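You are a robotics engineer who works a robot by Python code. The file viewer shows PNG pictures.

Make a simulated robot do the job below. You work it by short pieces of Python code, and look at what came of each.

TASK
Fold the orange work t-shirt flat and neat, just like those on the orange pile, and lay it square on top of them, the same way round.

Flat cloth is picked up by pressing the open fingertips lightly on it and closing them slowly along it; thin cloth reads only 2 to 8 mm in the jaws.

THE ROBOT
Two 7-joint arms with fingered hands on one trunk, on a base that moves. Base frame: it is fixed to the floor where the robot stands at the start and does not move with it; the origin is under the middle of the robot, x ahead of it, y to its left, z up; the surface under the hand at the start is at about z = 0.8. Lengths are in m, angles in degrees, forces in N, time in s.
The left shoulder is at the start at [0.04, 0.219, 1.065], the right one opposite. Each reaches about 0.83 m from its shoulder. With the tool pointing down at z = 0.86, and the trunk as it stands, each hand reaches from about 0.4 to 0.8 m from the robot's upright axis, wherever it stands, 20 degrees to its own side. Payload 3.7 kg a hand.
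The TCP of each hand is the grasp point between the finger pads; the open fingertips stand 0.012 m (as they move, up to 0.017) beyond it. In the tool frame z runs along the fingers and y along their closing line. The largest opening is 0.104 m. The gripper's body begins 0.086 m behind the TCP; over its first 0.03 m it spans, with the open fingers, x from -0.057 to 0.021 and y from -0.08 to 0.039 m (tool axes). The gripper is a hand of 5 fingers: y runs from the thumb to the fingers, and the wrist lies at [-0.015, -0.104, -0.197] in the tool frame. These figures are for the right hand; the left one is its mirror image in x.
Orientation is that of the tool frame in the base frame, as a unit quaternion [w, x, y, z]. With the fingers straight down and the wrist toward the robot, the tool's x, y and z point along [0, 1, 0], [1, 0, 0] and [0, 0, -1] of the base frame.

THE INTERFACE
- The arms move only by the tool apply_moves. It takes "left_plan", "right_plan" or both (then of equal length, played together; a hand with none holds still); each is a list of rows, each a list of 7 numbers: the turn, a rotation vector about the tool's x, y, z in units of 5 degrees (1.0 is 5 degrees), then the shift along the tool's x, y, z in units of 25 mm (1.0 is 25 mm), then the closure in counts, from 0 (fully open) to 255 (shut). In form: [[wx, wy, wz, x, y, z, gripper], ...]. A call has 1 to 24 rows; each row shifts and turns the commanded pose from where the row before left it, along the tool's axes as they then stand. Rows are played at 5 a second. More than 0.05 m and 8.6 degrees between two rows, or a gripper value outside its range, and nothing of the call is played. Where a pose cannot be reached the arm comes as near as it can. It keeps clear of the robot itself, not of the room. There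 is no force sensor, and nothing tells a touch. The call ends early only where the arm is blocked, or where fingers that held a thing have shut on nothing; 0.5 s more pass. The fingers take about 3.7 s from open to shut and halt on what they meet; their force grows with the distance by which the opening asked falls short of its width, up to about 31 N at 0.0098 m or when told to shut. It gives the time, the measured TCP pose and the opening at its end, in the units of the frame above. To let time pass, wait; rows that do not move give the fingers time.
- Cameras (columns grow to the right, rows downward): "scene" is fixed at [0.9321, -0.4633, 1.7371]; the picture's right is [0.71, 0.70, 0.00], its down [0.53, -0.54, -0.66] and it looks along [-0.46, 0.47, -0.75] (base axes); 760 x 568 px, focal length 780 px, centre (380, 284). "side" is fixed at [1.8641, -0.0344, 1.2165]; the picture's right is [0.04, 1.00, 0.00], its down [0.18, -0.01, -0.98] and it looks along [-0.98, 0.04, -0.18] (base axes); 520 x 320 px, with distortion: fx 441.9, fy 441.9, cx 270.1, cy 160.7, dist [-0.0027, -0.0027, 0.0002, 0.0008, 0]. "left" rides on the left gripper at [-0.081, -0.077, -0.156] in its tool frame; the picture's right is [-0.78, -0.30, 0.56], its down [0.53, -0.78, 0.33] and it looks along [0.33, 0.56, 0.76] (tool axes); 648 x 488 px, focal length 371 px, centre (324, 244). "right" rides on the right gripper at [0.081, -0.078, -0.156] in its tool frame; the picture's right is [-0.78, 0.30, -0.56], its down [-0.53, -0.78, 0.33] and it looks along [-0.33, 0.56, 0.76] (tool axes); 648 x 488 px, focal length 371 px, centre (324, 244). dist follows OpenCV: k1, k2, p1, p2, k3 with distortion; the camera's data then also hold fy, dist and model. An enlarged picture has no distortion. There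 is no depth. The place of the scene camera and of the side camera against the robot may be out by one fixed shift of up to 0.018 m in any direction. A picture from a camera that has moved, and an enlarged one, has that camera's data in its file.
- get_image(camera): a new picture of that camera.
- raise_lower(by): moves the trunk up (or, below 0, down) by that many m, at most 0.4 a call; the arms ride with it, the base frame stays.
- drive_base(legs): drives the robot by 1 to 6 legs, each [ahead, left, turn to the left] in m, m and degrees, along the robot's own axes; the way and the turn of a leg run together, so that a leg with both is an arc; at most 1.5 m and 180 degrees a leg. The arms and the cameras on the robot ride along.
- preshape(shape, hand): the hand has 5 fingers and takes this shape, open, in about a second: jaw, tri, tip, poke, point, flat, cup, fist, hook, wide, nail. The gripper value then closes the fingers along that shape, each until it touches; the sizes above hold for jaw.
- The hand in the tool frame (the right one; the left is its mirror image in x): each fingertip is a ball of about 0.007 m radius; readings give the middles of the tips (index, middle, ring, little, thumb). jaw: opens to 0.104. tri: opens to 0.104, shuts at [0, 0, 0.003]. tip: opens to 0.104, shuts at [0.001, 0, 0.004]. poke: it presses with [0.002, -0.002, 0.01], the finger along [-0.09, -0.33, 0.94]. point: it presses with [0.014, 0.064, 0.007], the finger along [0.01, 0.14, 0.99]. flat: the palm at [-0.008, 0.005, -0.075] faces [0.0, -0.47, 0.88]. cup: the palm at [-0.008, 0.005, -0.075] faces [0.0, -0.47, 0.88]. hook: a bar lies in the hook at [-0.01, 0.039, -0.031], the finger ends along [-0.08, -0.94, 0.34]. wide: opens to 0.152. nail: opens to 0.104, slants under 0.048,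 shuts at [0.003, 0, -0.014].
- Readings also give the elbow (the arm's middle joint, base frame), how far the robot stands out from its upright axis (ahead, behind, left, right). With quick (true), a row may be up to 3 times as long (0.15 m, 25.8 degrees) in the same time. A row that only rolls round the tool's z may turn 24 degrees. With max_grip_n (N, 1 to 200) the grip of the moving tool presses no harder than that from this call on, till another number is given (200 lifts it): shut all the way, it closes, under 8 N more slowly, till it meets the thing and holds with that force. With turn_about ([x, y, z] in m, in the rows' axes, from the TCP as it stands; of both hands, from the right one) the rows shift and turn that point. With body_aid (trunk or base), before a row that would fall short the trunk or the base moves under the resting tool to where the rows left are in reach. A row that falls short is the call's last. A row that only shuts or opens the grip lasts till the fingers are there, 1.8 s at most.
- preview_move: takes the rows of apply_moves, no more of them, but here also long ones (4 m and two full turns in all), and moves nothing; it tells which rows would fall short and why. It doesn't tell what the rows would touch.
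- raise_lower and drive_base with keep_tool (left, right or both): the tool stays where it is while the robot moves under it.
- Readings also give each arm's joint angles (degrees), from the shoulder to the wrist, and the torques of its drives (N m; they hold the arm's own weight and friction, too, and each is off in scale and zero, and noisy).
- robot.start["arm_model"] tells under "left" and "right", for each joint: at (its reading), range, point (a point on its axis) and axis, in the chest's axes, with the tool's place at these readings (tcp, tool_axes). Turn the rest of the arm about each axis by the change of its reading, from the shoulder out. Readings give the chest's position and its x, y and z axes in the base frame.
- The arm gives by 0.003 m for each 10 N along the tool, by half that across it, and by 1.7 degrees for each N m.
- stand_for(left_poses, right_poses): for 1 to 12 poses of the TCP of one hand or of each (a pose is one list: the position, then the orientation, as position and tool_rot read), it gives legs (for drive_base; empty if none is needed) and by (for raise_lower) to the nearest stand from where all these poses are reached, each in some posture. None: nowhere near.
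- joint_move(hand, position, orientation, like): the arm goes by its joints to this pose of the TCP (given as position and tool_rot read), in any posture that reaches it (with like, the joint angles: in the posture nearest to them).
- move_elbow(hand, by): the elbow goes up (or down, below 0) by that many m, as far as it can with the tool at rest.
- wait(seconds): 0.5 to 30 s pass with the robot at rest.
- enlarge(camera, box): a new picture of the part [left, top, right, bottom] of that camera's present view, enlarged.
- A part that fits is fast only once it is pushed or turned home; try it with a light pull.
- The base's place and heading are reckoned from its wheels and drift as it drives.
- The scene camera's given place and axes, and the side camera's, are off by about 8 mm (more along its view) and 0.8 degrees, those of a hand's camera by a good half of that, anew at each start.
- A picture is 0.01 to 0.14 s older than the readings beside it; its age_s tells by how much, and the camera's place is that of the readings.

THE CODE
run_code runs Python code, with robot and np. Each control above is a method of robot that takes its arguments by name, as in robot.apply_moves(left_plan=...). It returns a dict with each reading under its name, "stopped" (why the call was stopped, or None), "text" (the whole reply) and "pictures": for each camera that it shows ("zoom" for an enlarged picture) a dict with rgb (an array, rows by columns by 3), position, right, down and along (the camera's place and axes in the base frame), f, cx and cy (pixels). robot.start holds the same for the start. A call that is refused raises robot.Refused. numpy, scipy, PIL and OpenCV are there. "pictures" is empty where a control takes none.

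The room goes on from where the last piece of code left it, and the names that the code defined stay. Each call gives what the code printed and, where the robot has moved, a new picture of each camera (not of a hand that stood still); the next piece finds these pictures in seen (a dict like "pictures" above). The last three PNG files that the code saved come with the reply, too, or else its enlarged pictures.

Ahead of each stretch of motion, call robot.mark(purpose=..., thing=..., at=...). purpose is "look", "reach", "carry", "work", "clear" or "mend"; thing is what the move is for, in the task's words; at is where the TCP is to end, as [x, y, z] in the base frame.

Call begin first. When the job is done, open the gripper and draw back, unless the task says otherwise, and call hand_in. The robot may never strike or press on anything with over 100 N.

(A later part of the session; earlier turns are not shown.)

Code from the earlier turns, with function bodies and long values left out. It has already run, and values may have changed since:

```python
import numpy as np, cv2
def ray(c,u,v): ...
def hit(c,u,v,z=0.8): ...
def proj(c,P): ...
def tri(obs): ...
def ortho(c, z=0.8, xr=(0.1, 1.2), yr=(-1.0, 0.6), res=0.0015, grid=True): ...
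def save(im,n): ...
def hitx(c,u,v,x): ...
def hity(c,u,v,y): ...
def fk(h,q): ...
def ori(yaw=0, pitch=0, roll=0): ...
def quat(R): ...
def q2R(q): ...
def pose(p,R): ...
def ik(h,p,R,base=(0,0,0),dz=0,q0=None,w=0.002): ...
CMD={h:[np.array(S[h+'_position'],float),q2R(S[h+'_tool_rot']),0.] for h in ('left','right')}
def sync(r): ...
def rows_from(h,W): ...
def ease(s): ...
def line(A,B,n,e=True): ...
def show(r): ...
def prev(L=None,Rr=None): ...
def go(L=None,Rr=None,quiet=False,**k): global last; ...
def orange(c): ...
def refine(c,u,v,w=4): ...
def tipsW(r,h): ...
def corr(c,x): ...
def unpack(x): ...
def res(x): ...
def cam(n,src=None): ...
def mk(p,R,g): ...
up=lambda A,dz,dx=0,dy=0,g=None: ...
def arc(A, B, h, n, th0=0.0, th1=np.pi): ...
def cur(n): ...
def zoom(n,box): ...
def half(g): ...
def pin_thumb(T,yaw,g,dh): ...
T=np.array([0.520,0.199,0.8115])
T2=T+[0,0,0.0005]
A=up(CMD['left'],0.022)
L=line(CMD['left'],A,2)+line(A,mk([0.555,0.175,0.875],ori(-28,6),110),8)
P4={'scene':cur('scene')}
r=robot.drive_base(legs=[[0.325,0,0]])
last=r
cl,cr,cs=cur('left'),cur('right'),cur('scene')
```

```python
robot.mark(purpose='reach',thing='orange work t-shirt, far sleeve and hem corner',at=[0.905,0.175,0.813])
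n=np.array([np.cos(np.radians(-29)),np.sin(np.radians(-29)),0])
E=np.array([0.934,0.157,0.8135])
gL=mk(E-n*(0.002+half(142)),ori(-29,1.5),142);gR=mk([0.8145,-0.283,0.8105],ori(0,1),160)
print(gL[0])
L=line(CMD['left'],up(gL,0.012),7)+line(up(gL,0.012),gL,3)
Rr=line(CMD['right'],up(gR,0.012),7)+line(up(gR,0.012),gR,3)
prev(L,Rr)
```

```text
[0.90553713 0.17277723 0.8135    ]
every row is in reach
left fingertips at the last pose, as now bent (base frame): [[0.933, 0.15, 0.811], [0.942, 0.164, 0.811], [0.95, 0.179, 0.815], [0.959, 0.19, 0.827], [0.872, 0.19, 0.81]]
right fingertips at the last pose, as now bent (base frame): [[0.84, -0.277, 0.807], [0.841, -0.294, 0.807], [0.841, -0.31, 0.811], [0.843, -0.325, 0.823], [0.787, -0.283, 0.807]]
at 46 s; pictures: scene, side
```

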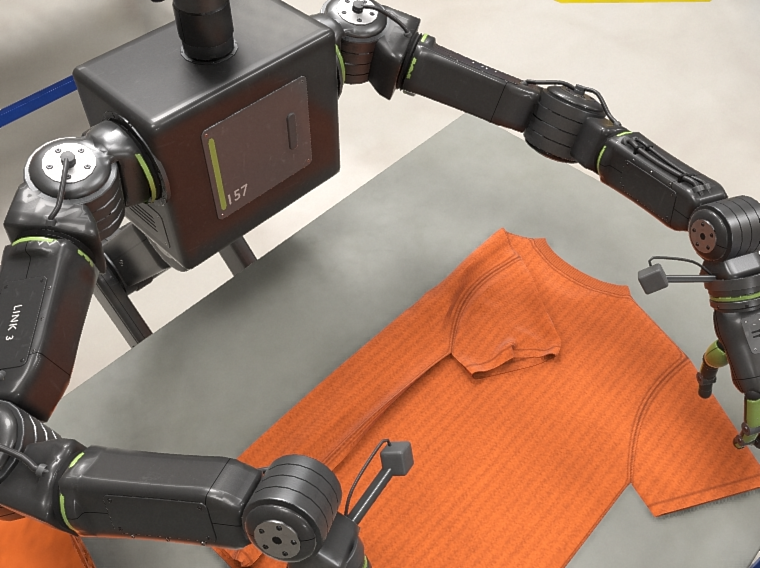

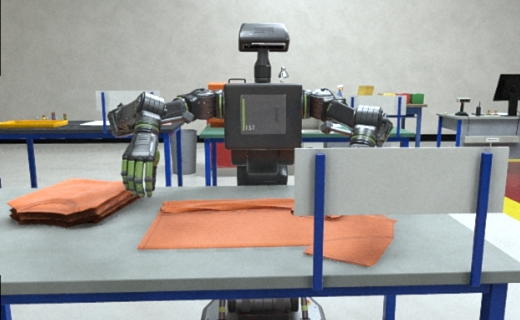

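```python
r=go(L,Rr)
za=zoom('right',[220,220,440,420]);zb=zoom('left',[230,200,450,420])
```

```text
t 48.7 stopped None base [0.1719, 0.0013, 0.1] chest [0.1751, 0.0015, 1.1127]
left [0.906, 0.1725, 0.8166] err mm [ 0.5 -0.3  3.1] deg [ 0.  -0.2  0.1] gap 0.0456 g 142
   tips [[-0.0063, 0.0299, 0.0035], [0.0111, 0.0297, 0.004], [0.027, 0.0308, -0.0004], [0.0416, 0.0329, -0.0116], [-0.0003, -0.0311, 0.0033]]
   q [76.3, 7.5, -54.1, 14.8, 73.3, -50.4, -32.1] tq [16.4, 0.21, 1.89, 2.08, 0.11, 0.29, 0.03] el [0.5229, 0.246, 1.0499]
right [0.8138, -0.2828, 0.8126] err mm [-0.7  0.2  2.1] deg [ 0.2 -0.3 -0.2] gap 0.0391 g 160
   tips [[0.0055, 0.0269, 0.004], [-0.0116, 0.0272, 0.0034], [-0.0273, 0.0266, 0.0003], [-0.0417, 0.0288, -0.0121], [0.0003, -0.0268, 0.0024]]
   q [66.8, 43.6, -70.8, 75.2, -128.1, 55.5, -143.9] tq [13.56, 2.93, 6.78, 0.45, -0.24, -0.48, -0.05] el [0.437, -0.4219, 1.023]
at 49 s; pictures: scene, right, left, side, 097_zoom.png, 098_zoom.png
```

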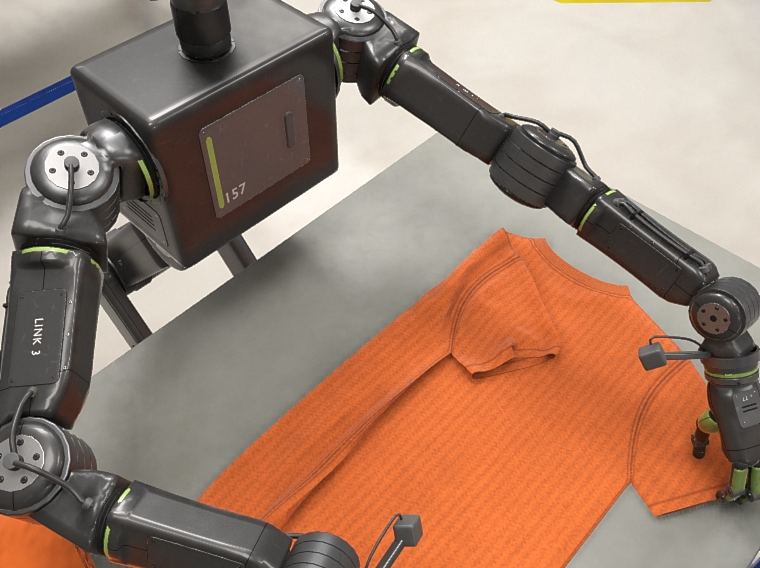

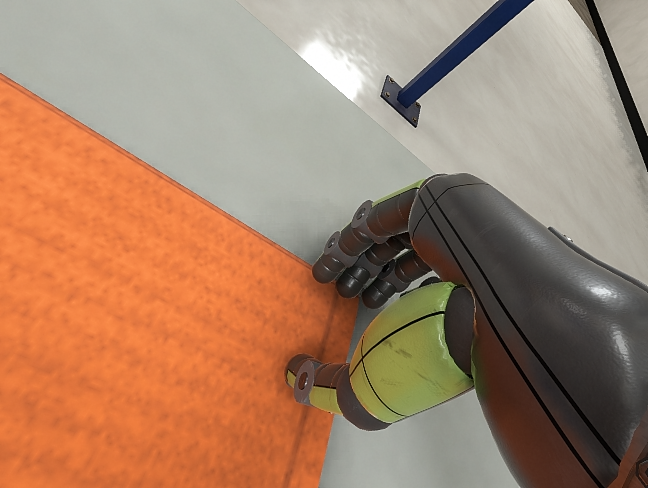

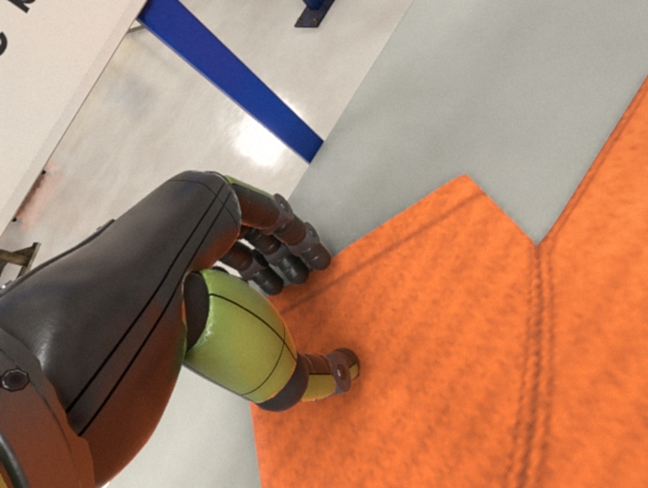

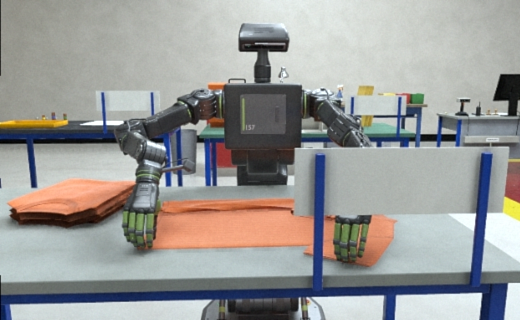

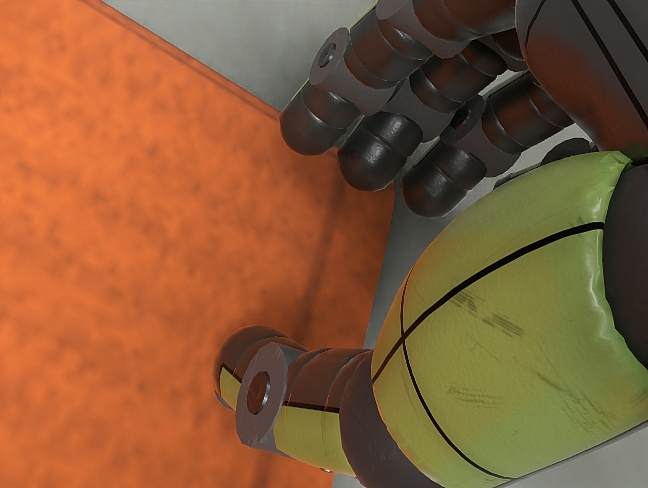

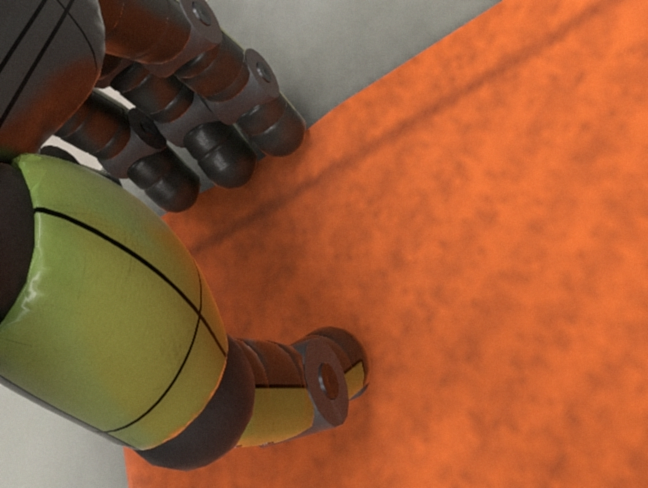

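```python
robot.mark(purpose='work',thing='orange work t-shirt, pinch far sleeve and hem corner',at=[0.883,0.185,0.814])
aL=CMD['left'];aR=CMD['right']
bL=mk(aL[0]-n*0.026,aL[1],255);bR=up(aR,0,-0.022,g=255)
L=line(aL,bL,13,False);Rr=line(aR,bR,13,False)
r=go(L+L[-1:],Rr+Rr[-1:])
za=zoom('right',[200,200,440,420]);zb=zoom('left',[230,180,480,420])
```

```text
t 52.0 stopped None base [0.1719, 0.0013, 0.1] chest [0.1753, 0.0016, 1.1126]
left [0.8826, 0.1853, 0.8159] err mm [-0.2 -0.1  2.4] deg [ 0.1 -0.3  0.2] gap 0.0061 g 255
   tips [[-0.0084, 0.0108, 0.0039], [0.0097, 0.011, 0.0031], [0.028, 0.0062, 0.0003], [0.0417, 0.009, -0.0118], [-0.0007, 0.0004, -0.0005]]
   q [69.6, 19.2, -56.6, 39.9, 68.5, -53.4, -17.7] tq [15.76, 1.01, 3.5, 2.24, -0.06, 0.07, 0.06] el [0.5031, 0.31, 1.0169]
right [0.7918, -0.2832, 0.8111] err mm [-0.7 -0.2  0.6] deg [ 0.2 -0.3 -0.2] gap 0.0068 g 255
   tips [[0.0133, 0.0121, 0.0039], [-0.0111, 0.0061, 0.0016], [-0.027, 0.008, 0.0], [-0.0417, 0.0091, -0.0118], [0.0031, 0.0033, -0.0023]]
   q [65.2, 47.3, -70.8, 82.1, -129.8, 56.6, -140.1] tq [12.88, 3.55, 7.52, 0.57, -0.28, -0.6, -0.01] el [0.4232, -0.4379, 1.0231]
at 52 s; pictures: scene, right, left, side, 101_zoom.png, 102_zoom.png
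```

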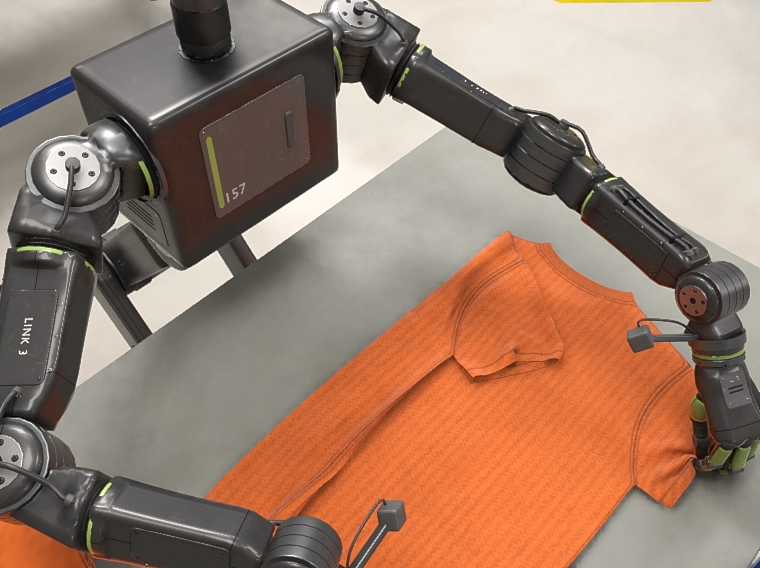

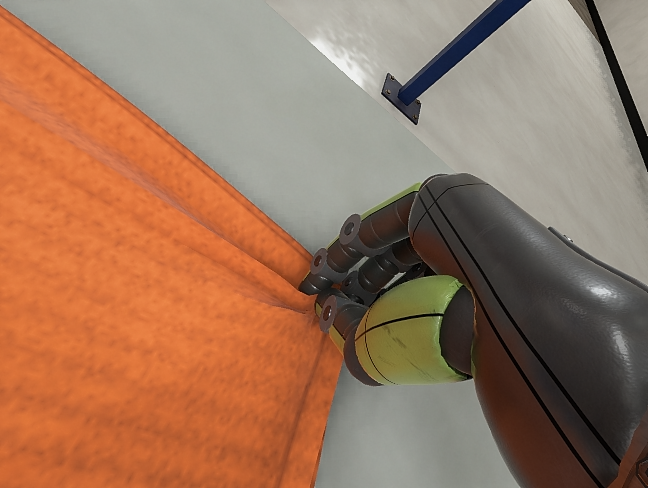

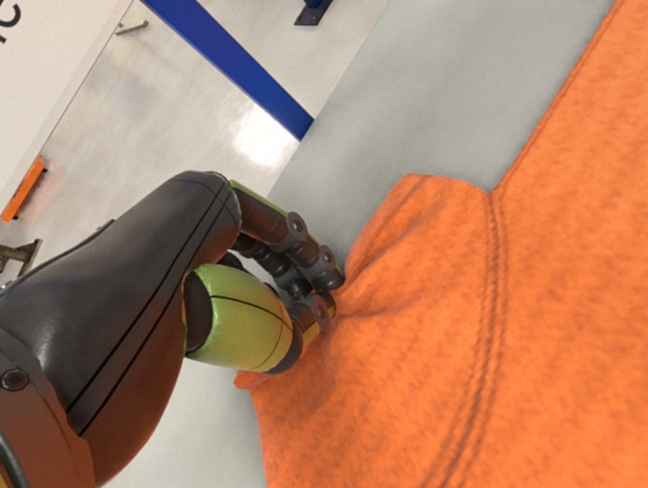

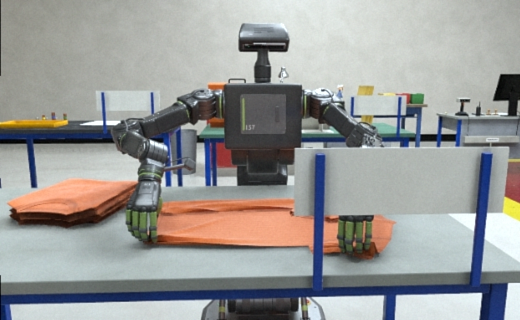

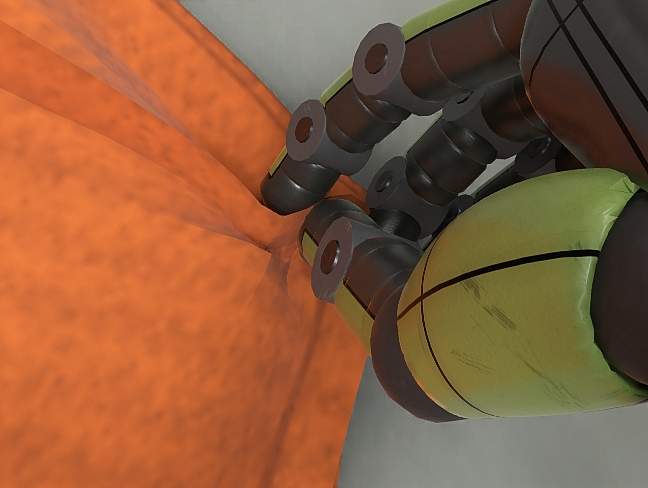

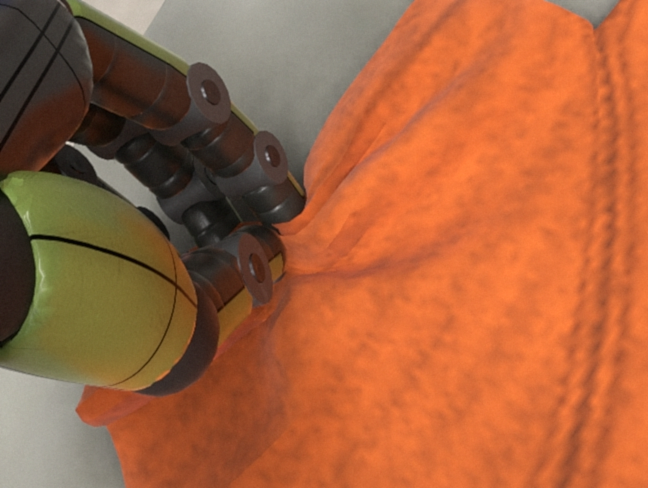

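```python
robot.mark(purpose='work',thing='orange work t-shirt, fold the far side in',at=[0.878,0.185,0.85])
r=go(line(CMD['left'],up(CMD['left'],0.036,-0.005),4),line(CMD['right'],up(CMD['right'],0.022,-0.004),4))
za=zoom('right',[200,200,440,420]);zb=zoom('left',[230,180,480,420])
save(ortho(cur('scene'),z=0.806,xr=(0.3,1.0),yr=(-0.45,0.45),res=0.0008),'o1.png')
save(np.hstack([za['rgb'],zb['rgb']]),'z0.png')
```

```text
t 54.0 stopped None base [0.1719, 0.0013, 0.1] chest [0.1758, 0.0017, 1.1124]
left [0.8773, 0.1847, 0.8508] err mm [-0.5 -0.7  1.3] deg [ 0.  -0.2  0.1] gap 0.0034 g 255
   tips [[-0.0079, 0.0097, 0.0042], [0.0121, 0.0116, 0.0039], [0.0269, 0.0042, 0.0013], [0.0428, 0.0066, -0.0124], [0.0013, 0.0007, -0.0007]]
   q [72.4, 22.3, -59.4, 46.1, 69.7, -56.8, -12.7] tq [17.21, 1.7, 5.84, 2.69, 0.02, 0.79, 0.02] el [0.5018, 0.3259, 1.0319]
right [0.7877, -0.2833, 0.8327] err mm [-0.8 -0.3  0.2] deg [ 0.2 -0.2 -0.2] gap 0.0017 g 255
   tips [[0.0063, 0.0168, 0.006], [-0.0114, 0.0024, 0.0007], [-0.0268, 0.0052, 0.0003], [-0.043, 0.0061, -0.0116], [0.0025, 0.0083, -0.0032]]
   q [67.0, 48.6, -70.2, 84.7, -128.4, 59.3, -140.2] tq [13.83, 5.04, 8.77, 0.58, -0.58, -0.72, 0.01] el [0.4209, -0.4429, 1.0319]
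at 54 s; pictures: scene, right, left, side, o1.png, z0.png
```

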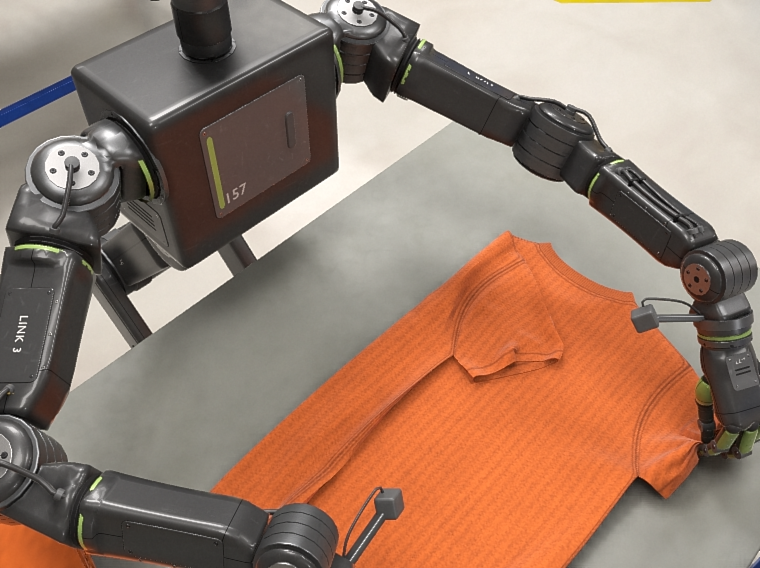

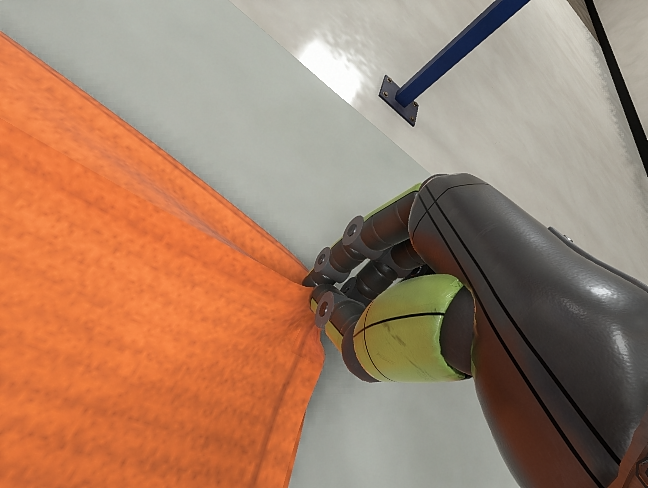

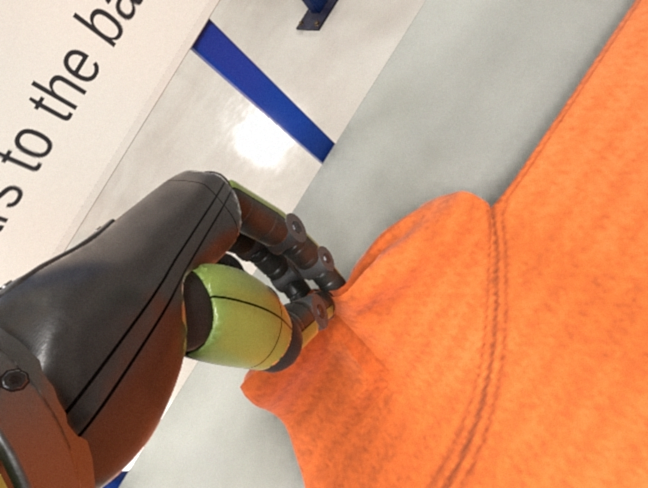

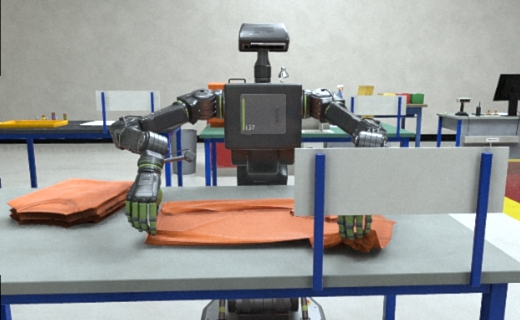

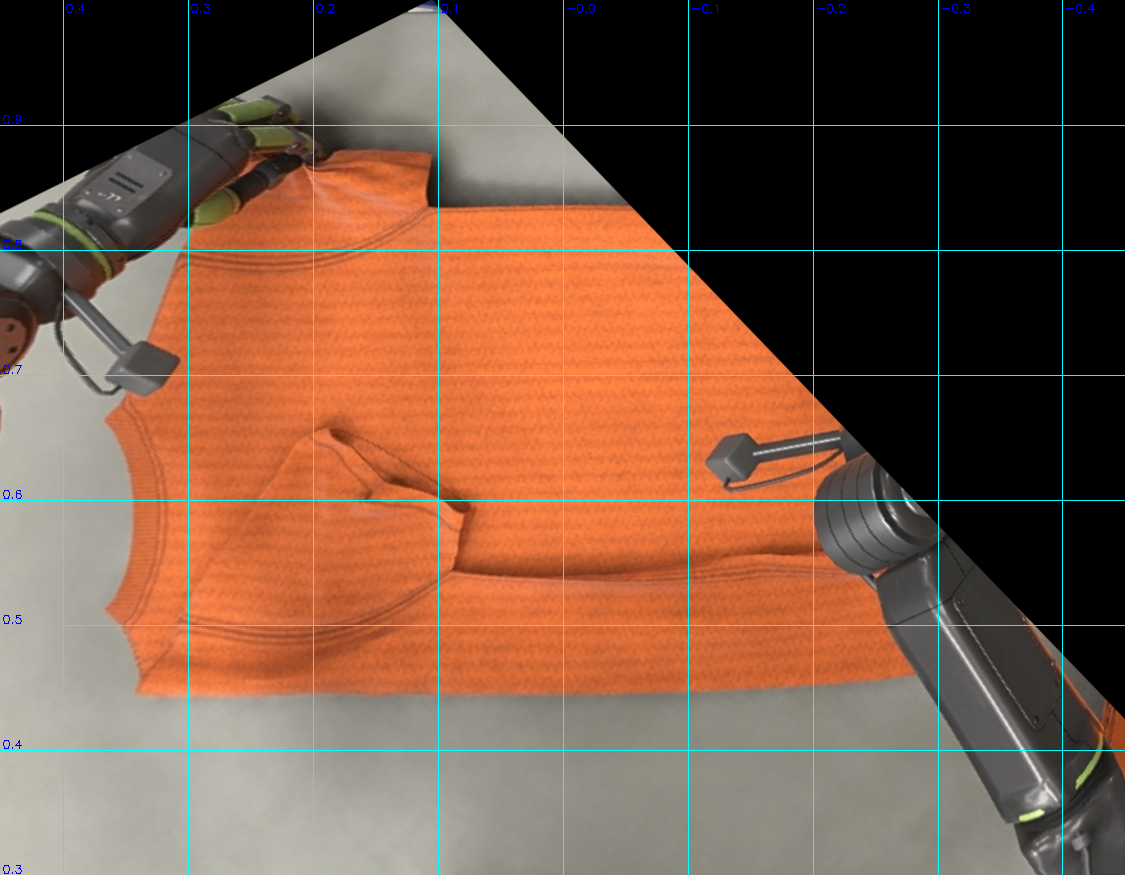

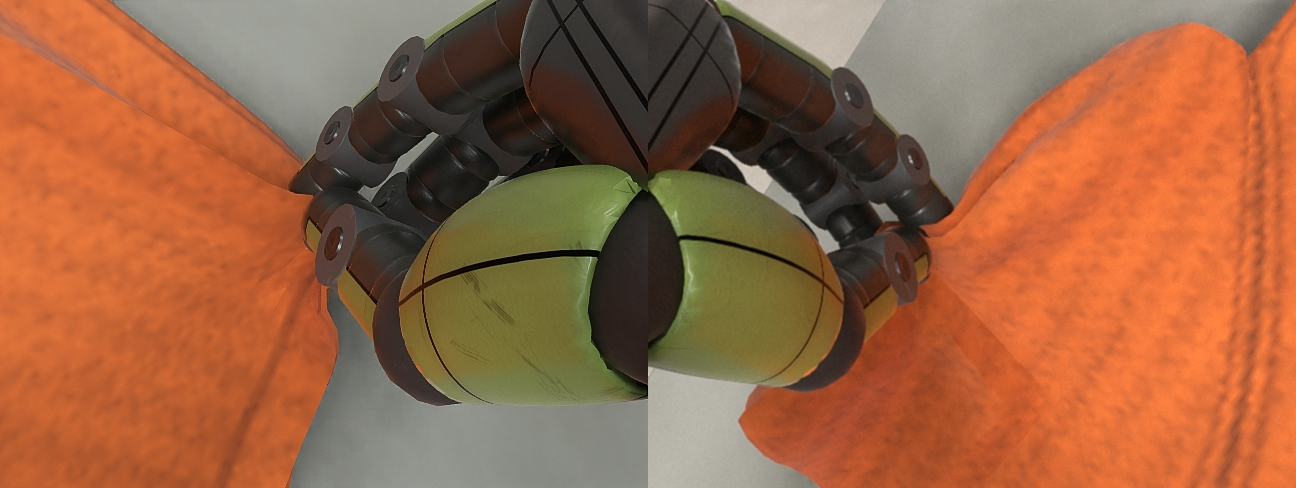

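```python
robot.mark(purpose='work',thing='orange work t-shirt, fold the far side in',at=[0.588,0.187,0.85])
L=arc(CMD['left'],mk([0.590,0.185,0.853],ori(22,4),255),0.088,21)
Rr=arc(CMD['right'],mk([0.688,-0.285,0.840],ori(0,22),255),0.028,21)
t=robot.preview_move(left_plan=rows_from('left',L),right_plan=rows_from('right',Rr))['text'];print(t)
if t.startswith('every row'):
    r=go(L,Rr)
    save(ortho(cur('scene'),z=0.808,xr=(0.3,0.9),yr=(-0.45,0.45),res=0.0008),'o1.png')
    save(ortho(cur('right'),z=0.808,xr=(0.4,0.9),yr=(-0.45,0.1),res=0.0008),'o2.png')
```

```text
every row is in reach
left fingertips at the last pose, as now bent (base frame): [[0.601, 0.181, 0.85], [0.595, 0.2, 0.85], [0.582, 0.212, 0.853], [0.577, 0.227, 0.866], [0.589, 0.186, 0.854]]
right fingertips at the last pose, as now bent (base frame): [[0.705, -0.277, 0.84], [0.688, -0.296, 0.84], [0.691, -0.312, 0.841], [0.688, -0.328, 0.853], [0.694, -0.281, 0.846]]
t 59.2 stopped None base [0.1719, 0.0013, 0.1] chest [0.1737, 0.0016, 1.1129]
left [0.5886, 0.1846, 0.8532] err mm [-1.4 -0.4  0.2] deg [-0.1  0.  -0.3] gap 0.0031 g 255
   tips [[-0.008, 0.0091, 0.0037], [0.0119, 0.0117, 0.0043], [0.0269, 0.0042, 0.0013], [0.0428, 0.0066, -0.0124], [0.002, 0.0021, -0.0011]]
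   q [56.4, 46.3, -69.6, 133.9, 27.9, -107.4, 92.1] tq [9.08, 3.42, 5.12, 1.68, -1.0, -0.03, 0.05] el [0.41, 0.438, 0.9899]
right [0.6873, -0.2851, 0.8398] err mm [-0.7 -0.1 -0.2] deg [-0.1 -0.1 -0. ] gap 0.0014 g 255
   tips [[0.0094, 0.0165, 0.0066], [-0.0106, 0.0011, 0.0003], [-0.0268, 0.0052, 0.0003], [-0.043, 0.0061, -0.0116], [0.0044, 0.0081, -0.0038]]
   q [20.7, 59.1, -32.8, 120.2, -164.1, 55.7, -125.5] tq [8.62, 9.91, 7.49, 1.66, -0.93, -0.55, 0.03] el [0.2889, -0.484, 0.9579]
at 60 s; pictures: scene, right, left, side, o1.png, o2.png
```

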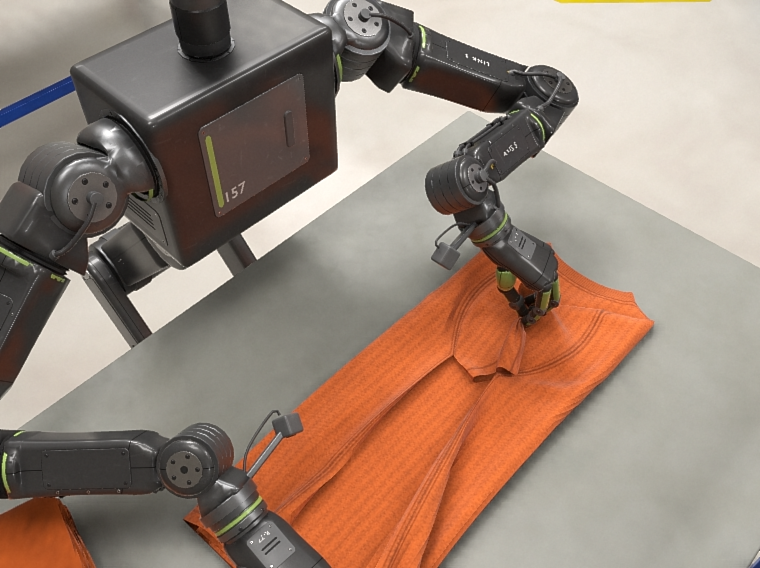

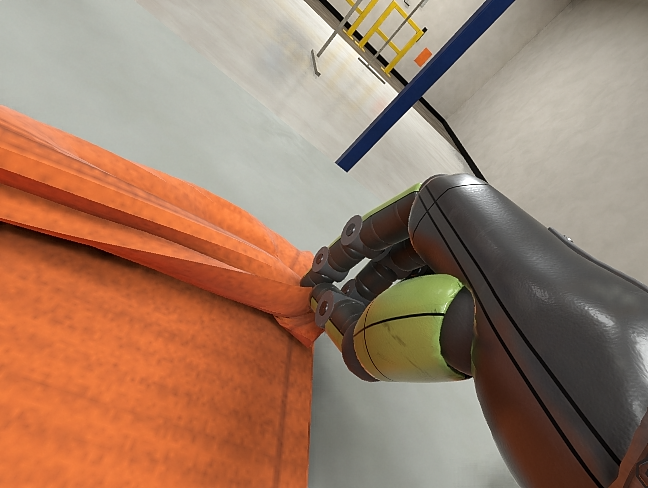

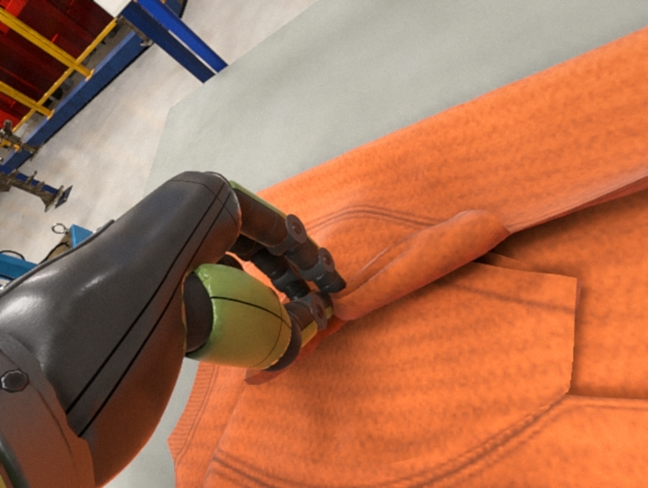

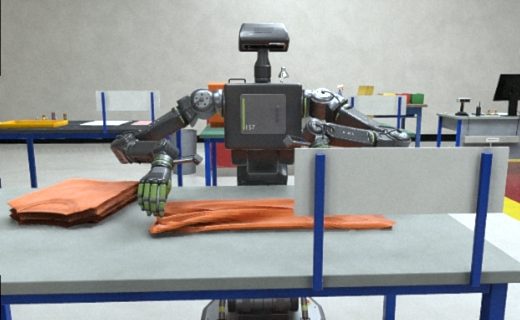

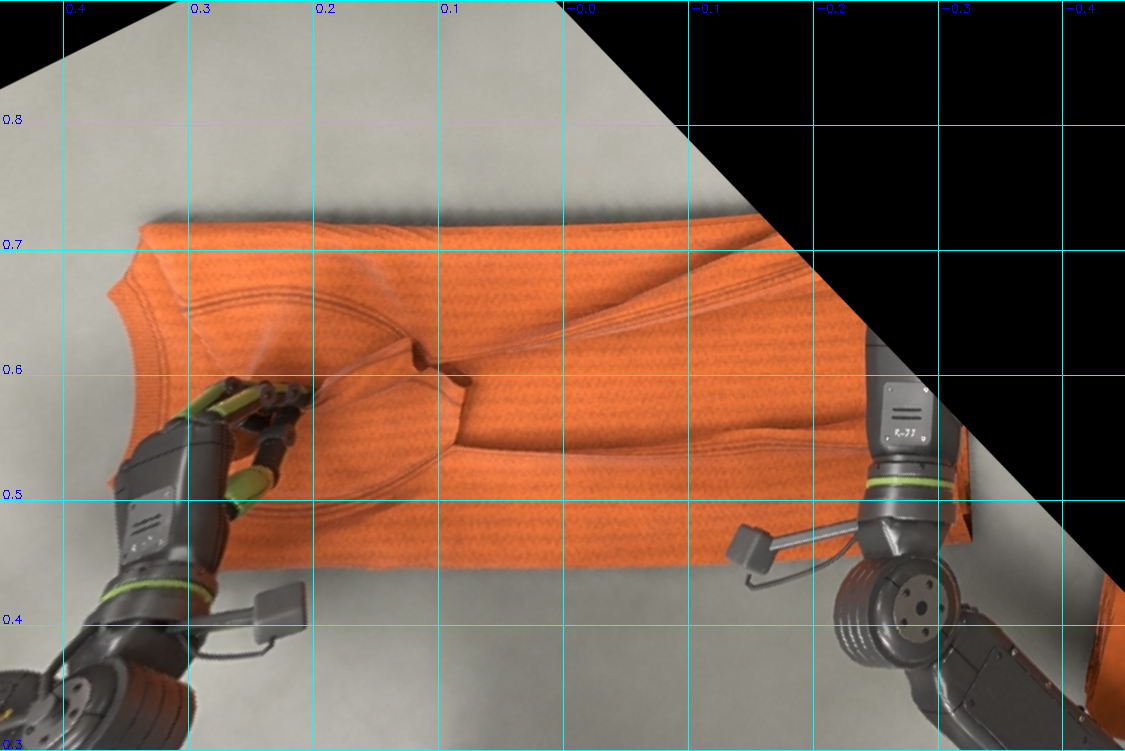

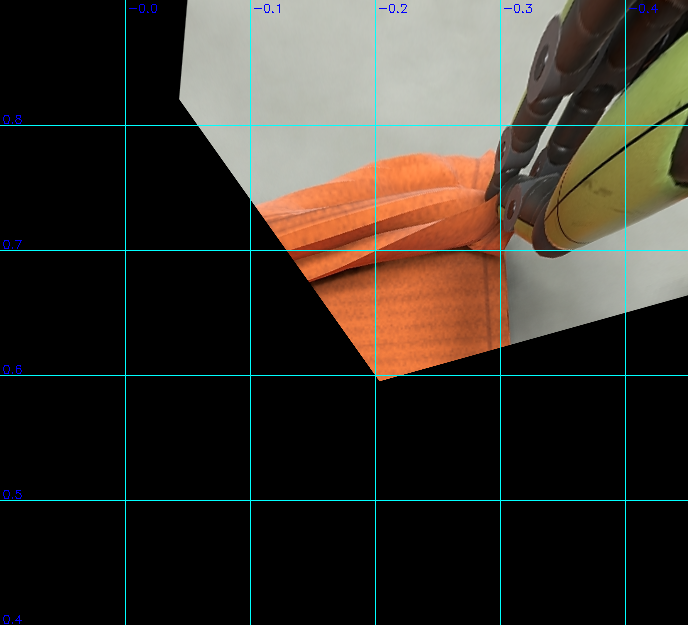

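```python
za=zoom('side',[135,190,245,250]);zb=zoom('right',[100,140,400,400]);zc=zoom('scene',[330,400,554,568])
save(cv2.resize(za['rgb'],None,fx=2,fy=2,interpolation=cv2.INTER_CUBIC),'z0.png');save(zb['rgb'],'z1.png');save(zc['rgb'],'z2.png')
```

```text
at 60 s; pictures: z0.png, z1.png, z2.png
```

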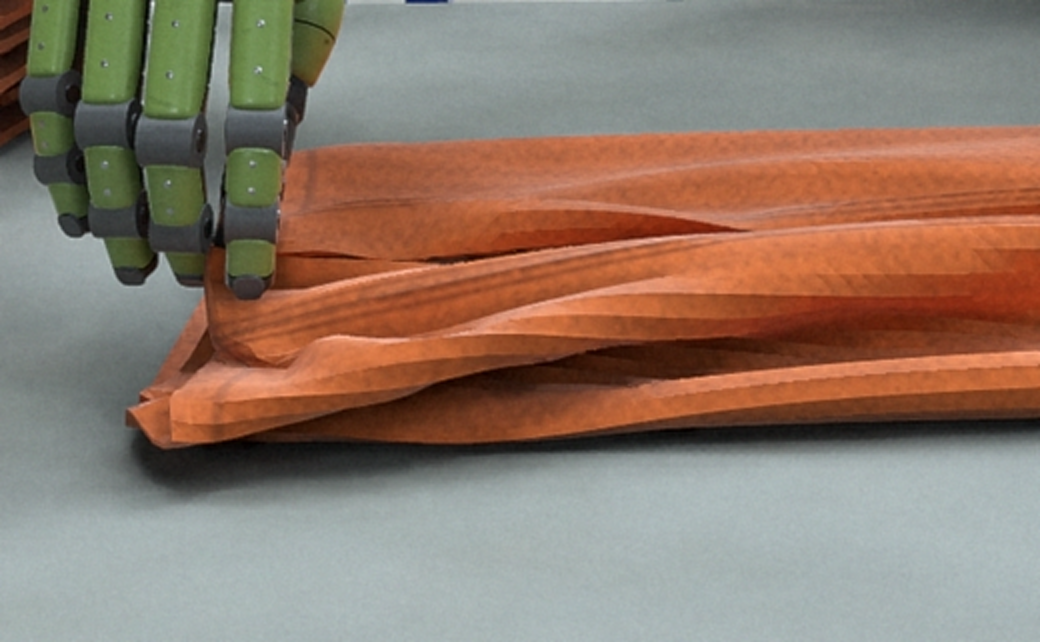

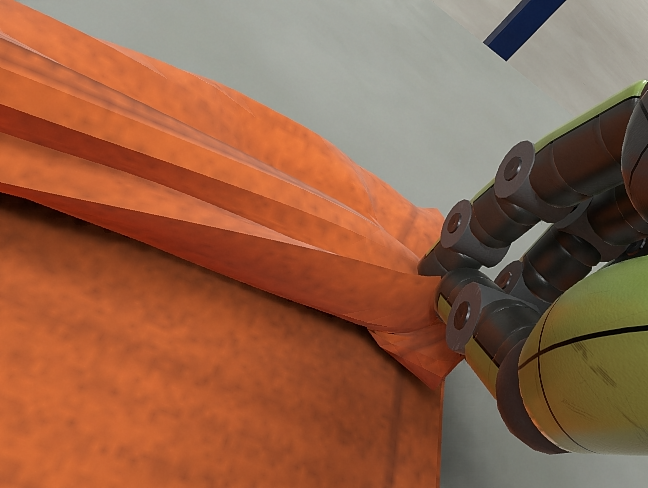

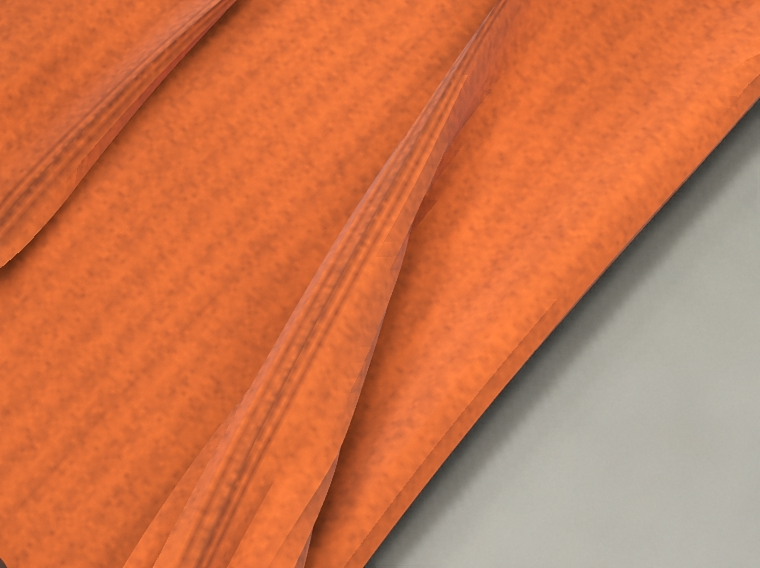

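```python
L=line(CMD['left'],mk([0.587,0.185,0.834],ori(24,2),255),7)
Rr=line(CMD['right'],mk([0.660,-0.288,0.828],ori(0,5),255),7)
r=go(L,Rr,quiet=True)
za=zoom('side',[135,190,245,250]);save(cv2.resize(za['rgb'],None,fx=2,fy=2,interpolation=cv2.INTER_CUBIC),'z0.png')
save(ortho(cur('scene'),z=0.808,xr=(0.3,0.9),yr=(-0.45,0.45),res=0.0008),'o1.png')
save(ortho(cur('right'),z=0.808,xr=(0.4,0.9),yr=(-0.45,0.1),res=0.0008),'o2.png')
show(r)
```

```text
t 61.5 stopped None base [0.1719, 0.0013, 0.1] chest [0.1739, 0.0016, 1.1128]
left [0.586, 0.185, 0.8338] err mm [-1.   0.  -0.2] deg [-0.   0.1  0.2] gap 0.0031 g 255
   tips [[-0.008, 0.0091, 0.0037], [0.0119, 0.0117, 0.0043], [0.0269, 0.0042, 0.0013], [0.0428, 0.0066, -0.0124], [0.002, 0.0021, -0.0011]]
   q [54.1, 45.6, -69.9, 131.9, 27.4, -107.0, 93.9] tq [10.09, 3.22, 5.5, 2.06, -0.77, -0.22, 0.01] el [0.4069, 0.4351, 0.981]
right [0.6593, -0.2877, 0.8273] err mm [-0.7  0.3 -0.7] deg [-0.1  0.1  0.2] gap 0.0014 g 255
   tips [[0.0094, 0.0165, 0.0066], [-0.0106, 0.0011, 0.0003], [-0.0268, 0.0052, 0.0003], [-0.043, 0.0061, -0.0116], [0.0041, 0.0096, -0.0043]]
   q [30.2, 59.9, -36.5, 117.8, -143.1, 68.7, -134.5] tq [8.27, 10.16, 7.79, 1.37, -0.83, -0.68, 0.04] el [0.3109, -0.4849, 0.975]
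at 62 s; pictures: scene, right, left, side, z0.png, o1.png, o2.png
```

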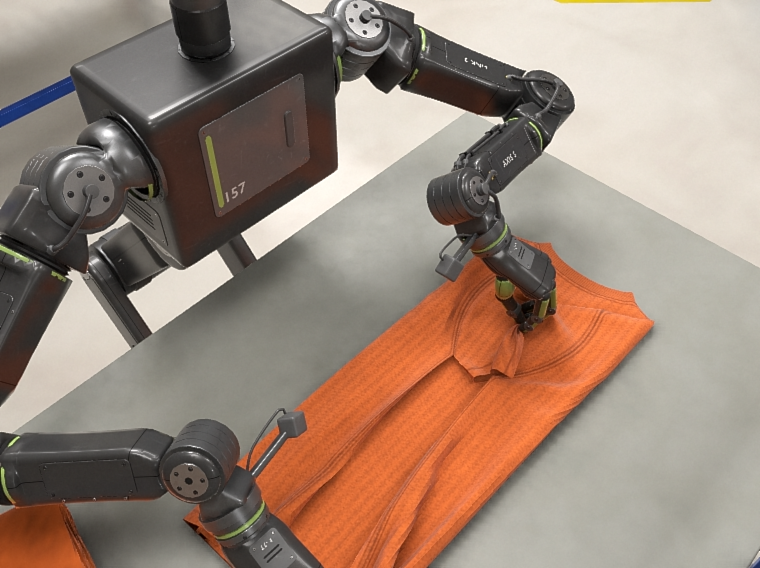

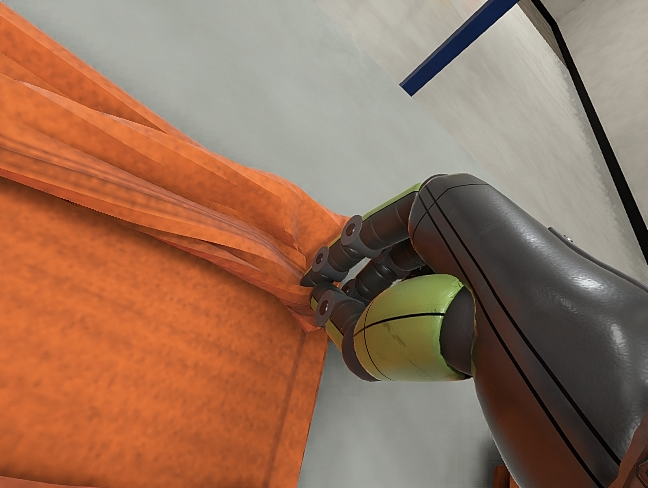

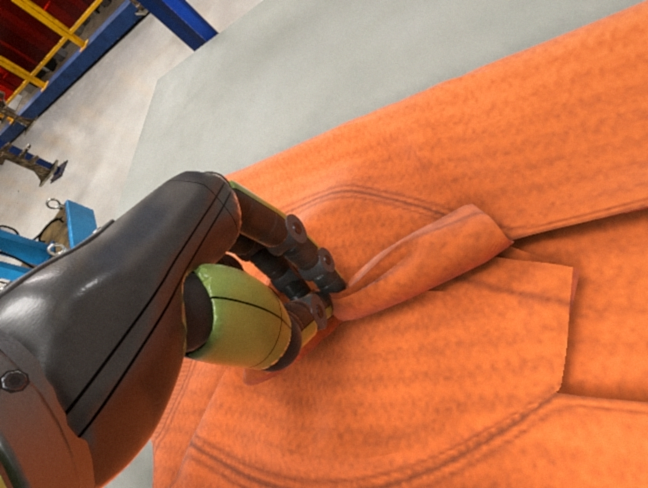

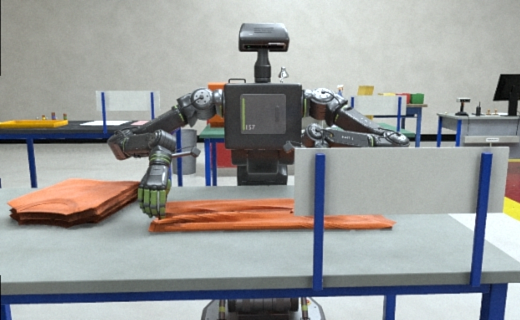

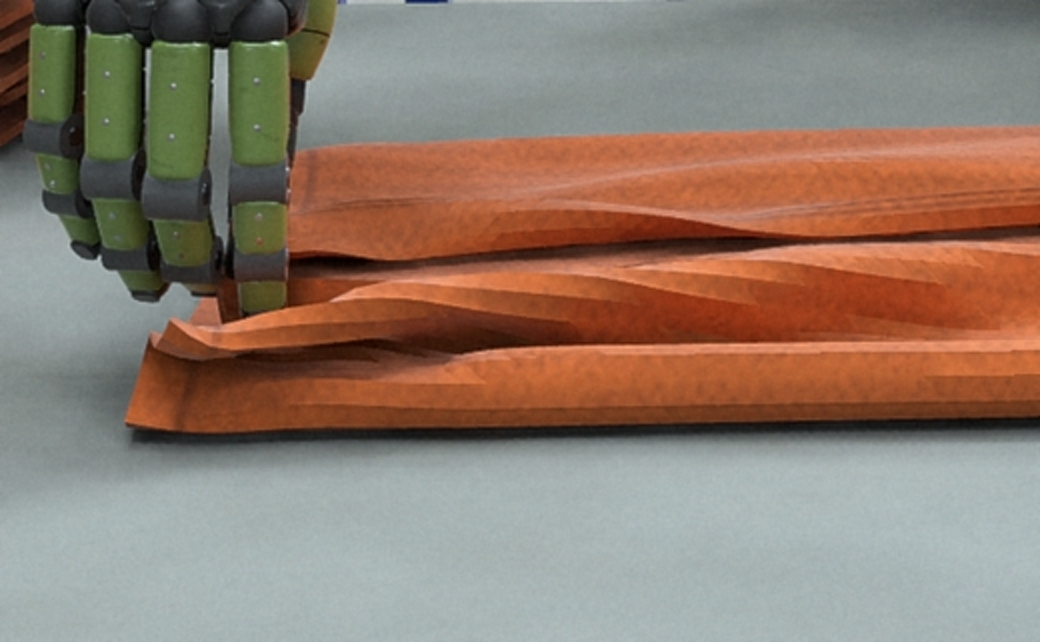

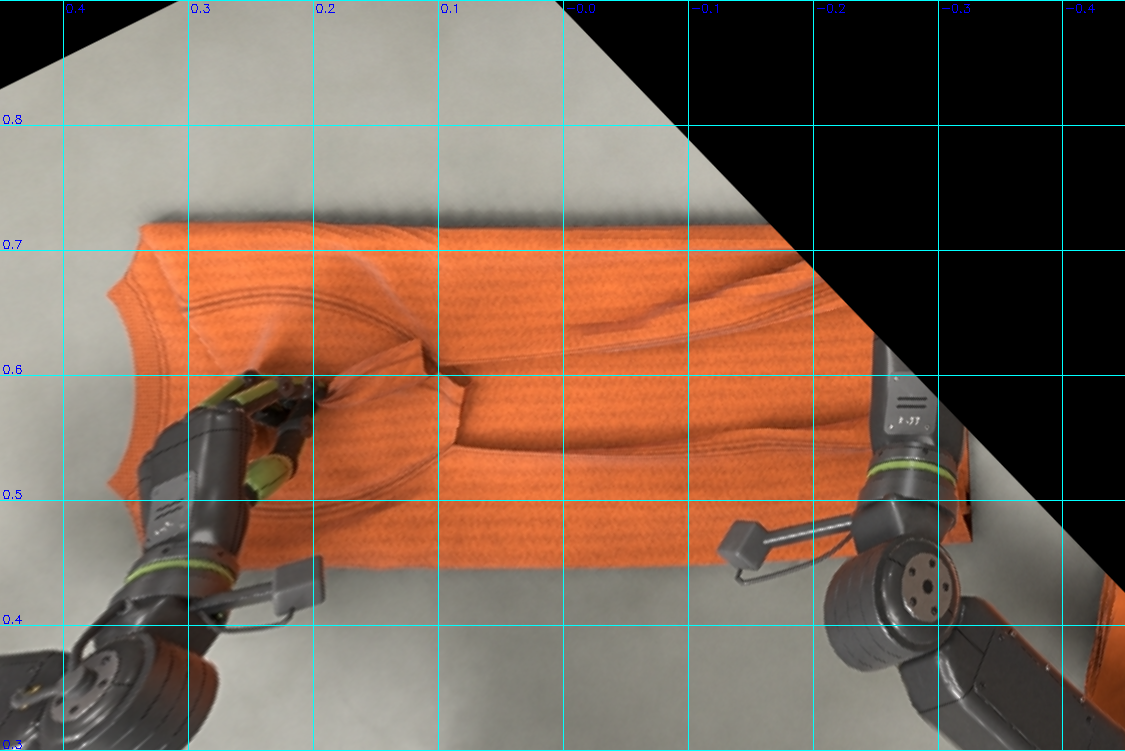

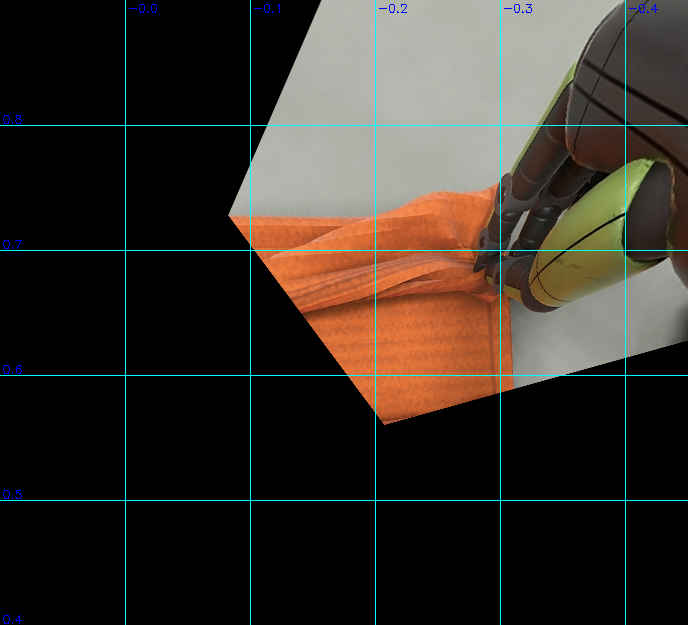

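```python
robot.mark(purpose='clear',thing='orange work t-shirt, far side',at=[0.575,0.18,0.90])
a=mk([0.571,0.178,0.836],ori(24,-2),170);b=mk([0.565,0.175,0.895],ori(22,-6),170)
L=line(CMD['left'],a,7,False)+line(a,b,6)
a=mk([0.640,-0.288,0.829],ori(0,0),170);b=mk([0.615,-0.288,0.895],ori(0,-3),170)
Rr=line(CMD['right'],a,7,False)+line(a,b,6)
r=go(L,Rr)
za=zoom('side',[135,190,245,250]);save(cv2.resize(za['rgb'],None,fx=2,fy=2,interpolation=cv2.INTER_CUBIC),'z0.png')
save(ortho(cur('scene'),z=0.808,xr=(0.3,0.9),yr=(-0.45,0.45),res=0.0008),'o1.png')
save(ortho(cur('right'),z=0.812,xr=(0.4,0.9),yr=(-0.45,0.1),res=0.0008),'o2.png')
```

```text
t 64.6 stopped None base [0.1719, 0.0013, 0.1] chest [0.1739, 0.0015, 1.1129]
left [0.564, 0.1753, 0.8947] err mm [-1.   0.3 -0.3] deg [ 0.2 -0.   0. ] gap 0.0354 g 170
   tips [[-0.0062, 0.0239, 0.0036], [0.0113, 0.0245, 0.0045], [0.0275, 0.0245, 0.0001], [0.0429, 0.0269, -0.0125], [0.0004, -0.0247, 0.0026]]
   q [68.9, 46.7, -69.3, 134.2, 51.1, -110.0, 96.8] tq [10.75, 1.26, 6.39, 0.88, -0.62, -0.17, 0.11] el [0.431, 0.439, 1.0372]
right [0.6138, -0.2877, 0.8944] err mm [-1.2  0.3 -0.6] deg [ 0.1 -0.2 -0.2] gap 0.0323 g 170
   tips [[0.0052, 0.0247, 0.0038], [-0.011, 0.0238, 0.004], [-0.0284, 0.0245, 0.0001], [-0.0431, 0.0263, -0.0118], [0.0005, -0.0245, 0.0029]]
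   q [38.8, 64.1, -32.7, 125.1, -126.7, 84.7, -134.4] tq [8.61, 8.84, 7.73, 0.51, -0.57, -0.5, 0.04] el [0.3181, -0.4979, 1.009]
at 65 s; pictures: scene, right, left, side, z0.png, o1.png, o2.png
```

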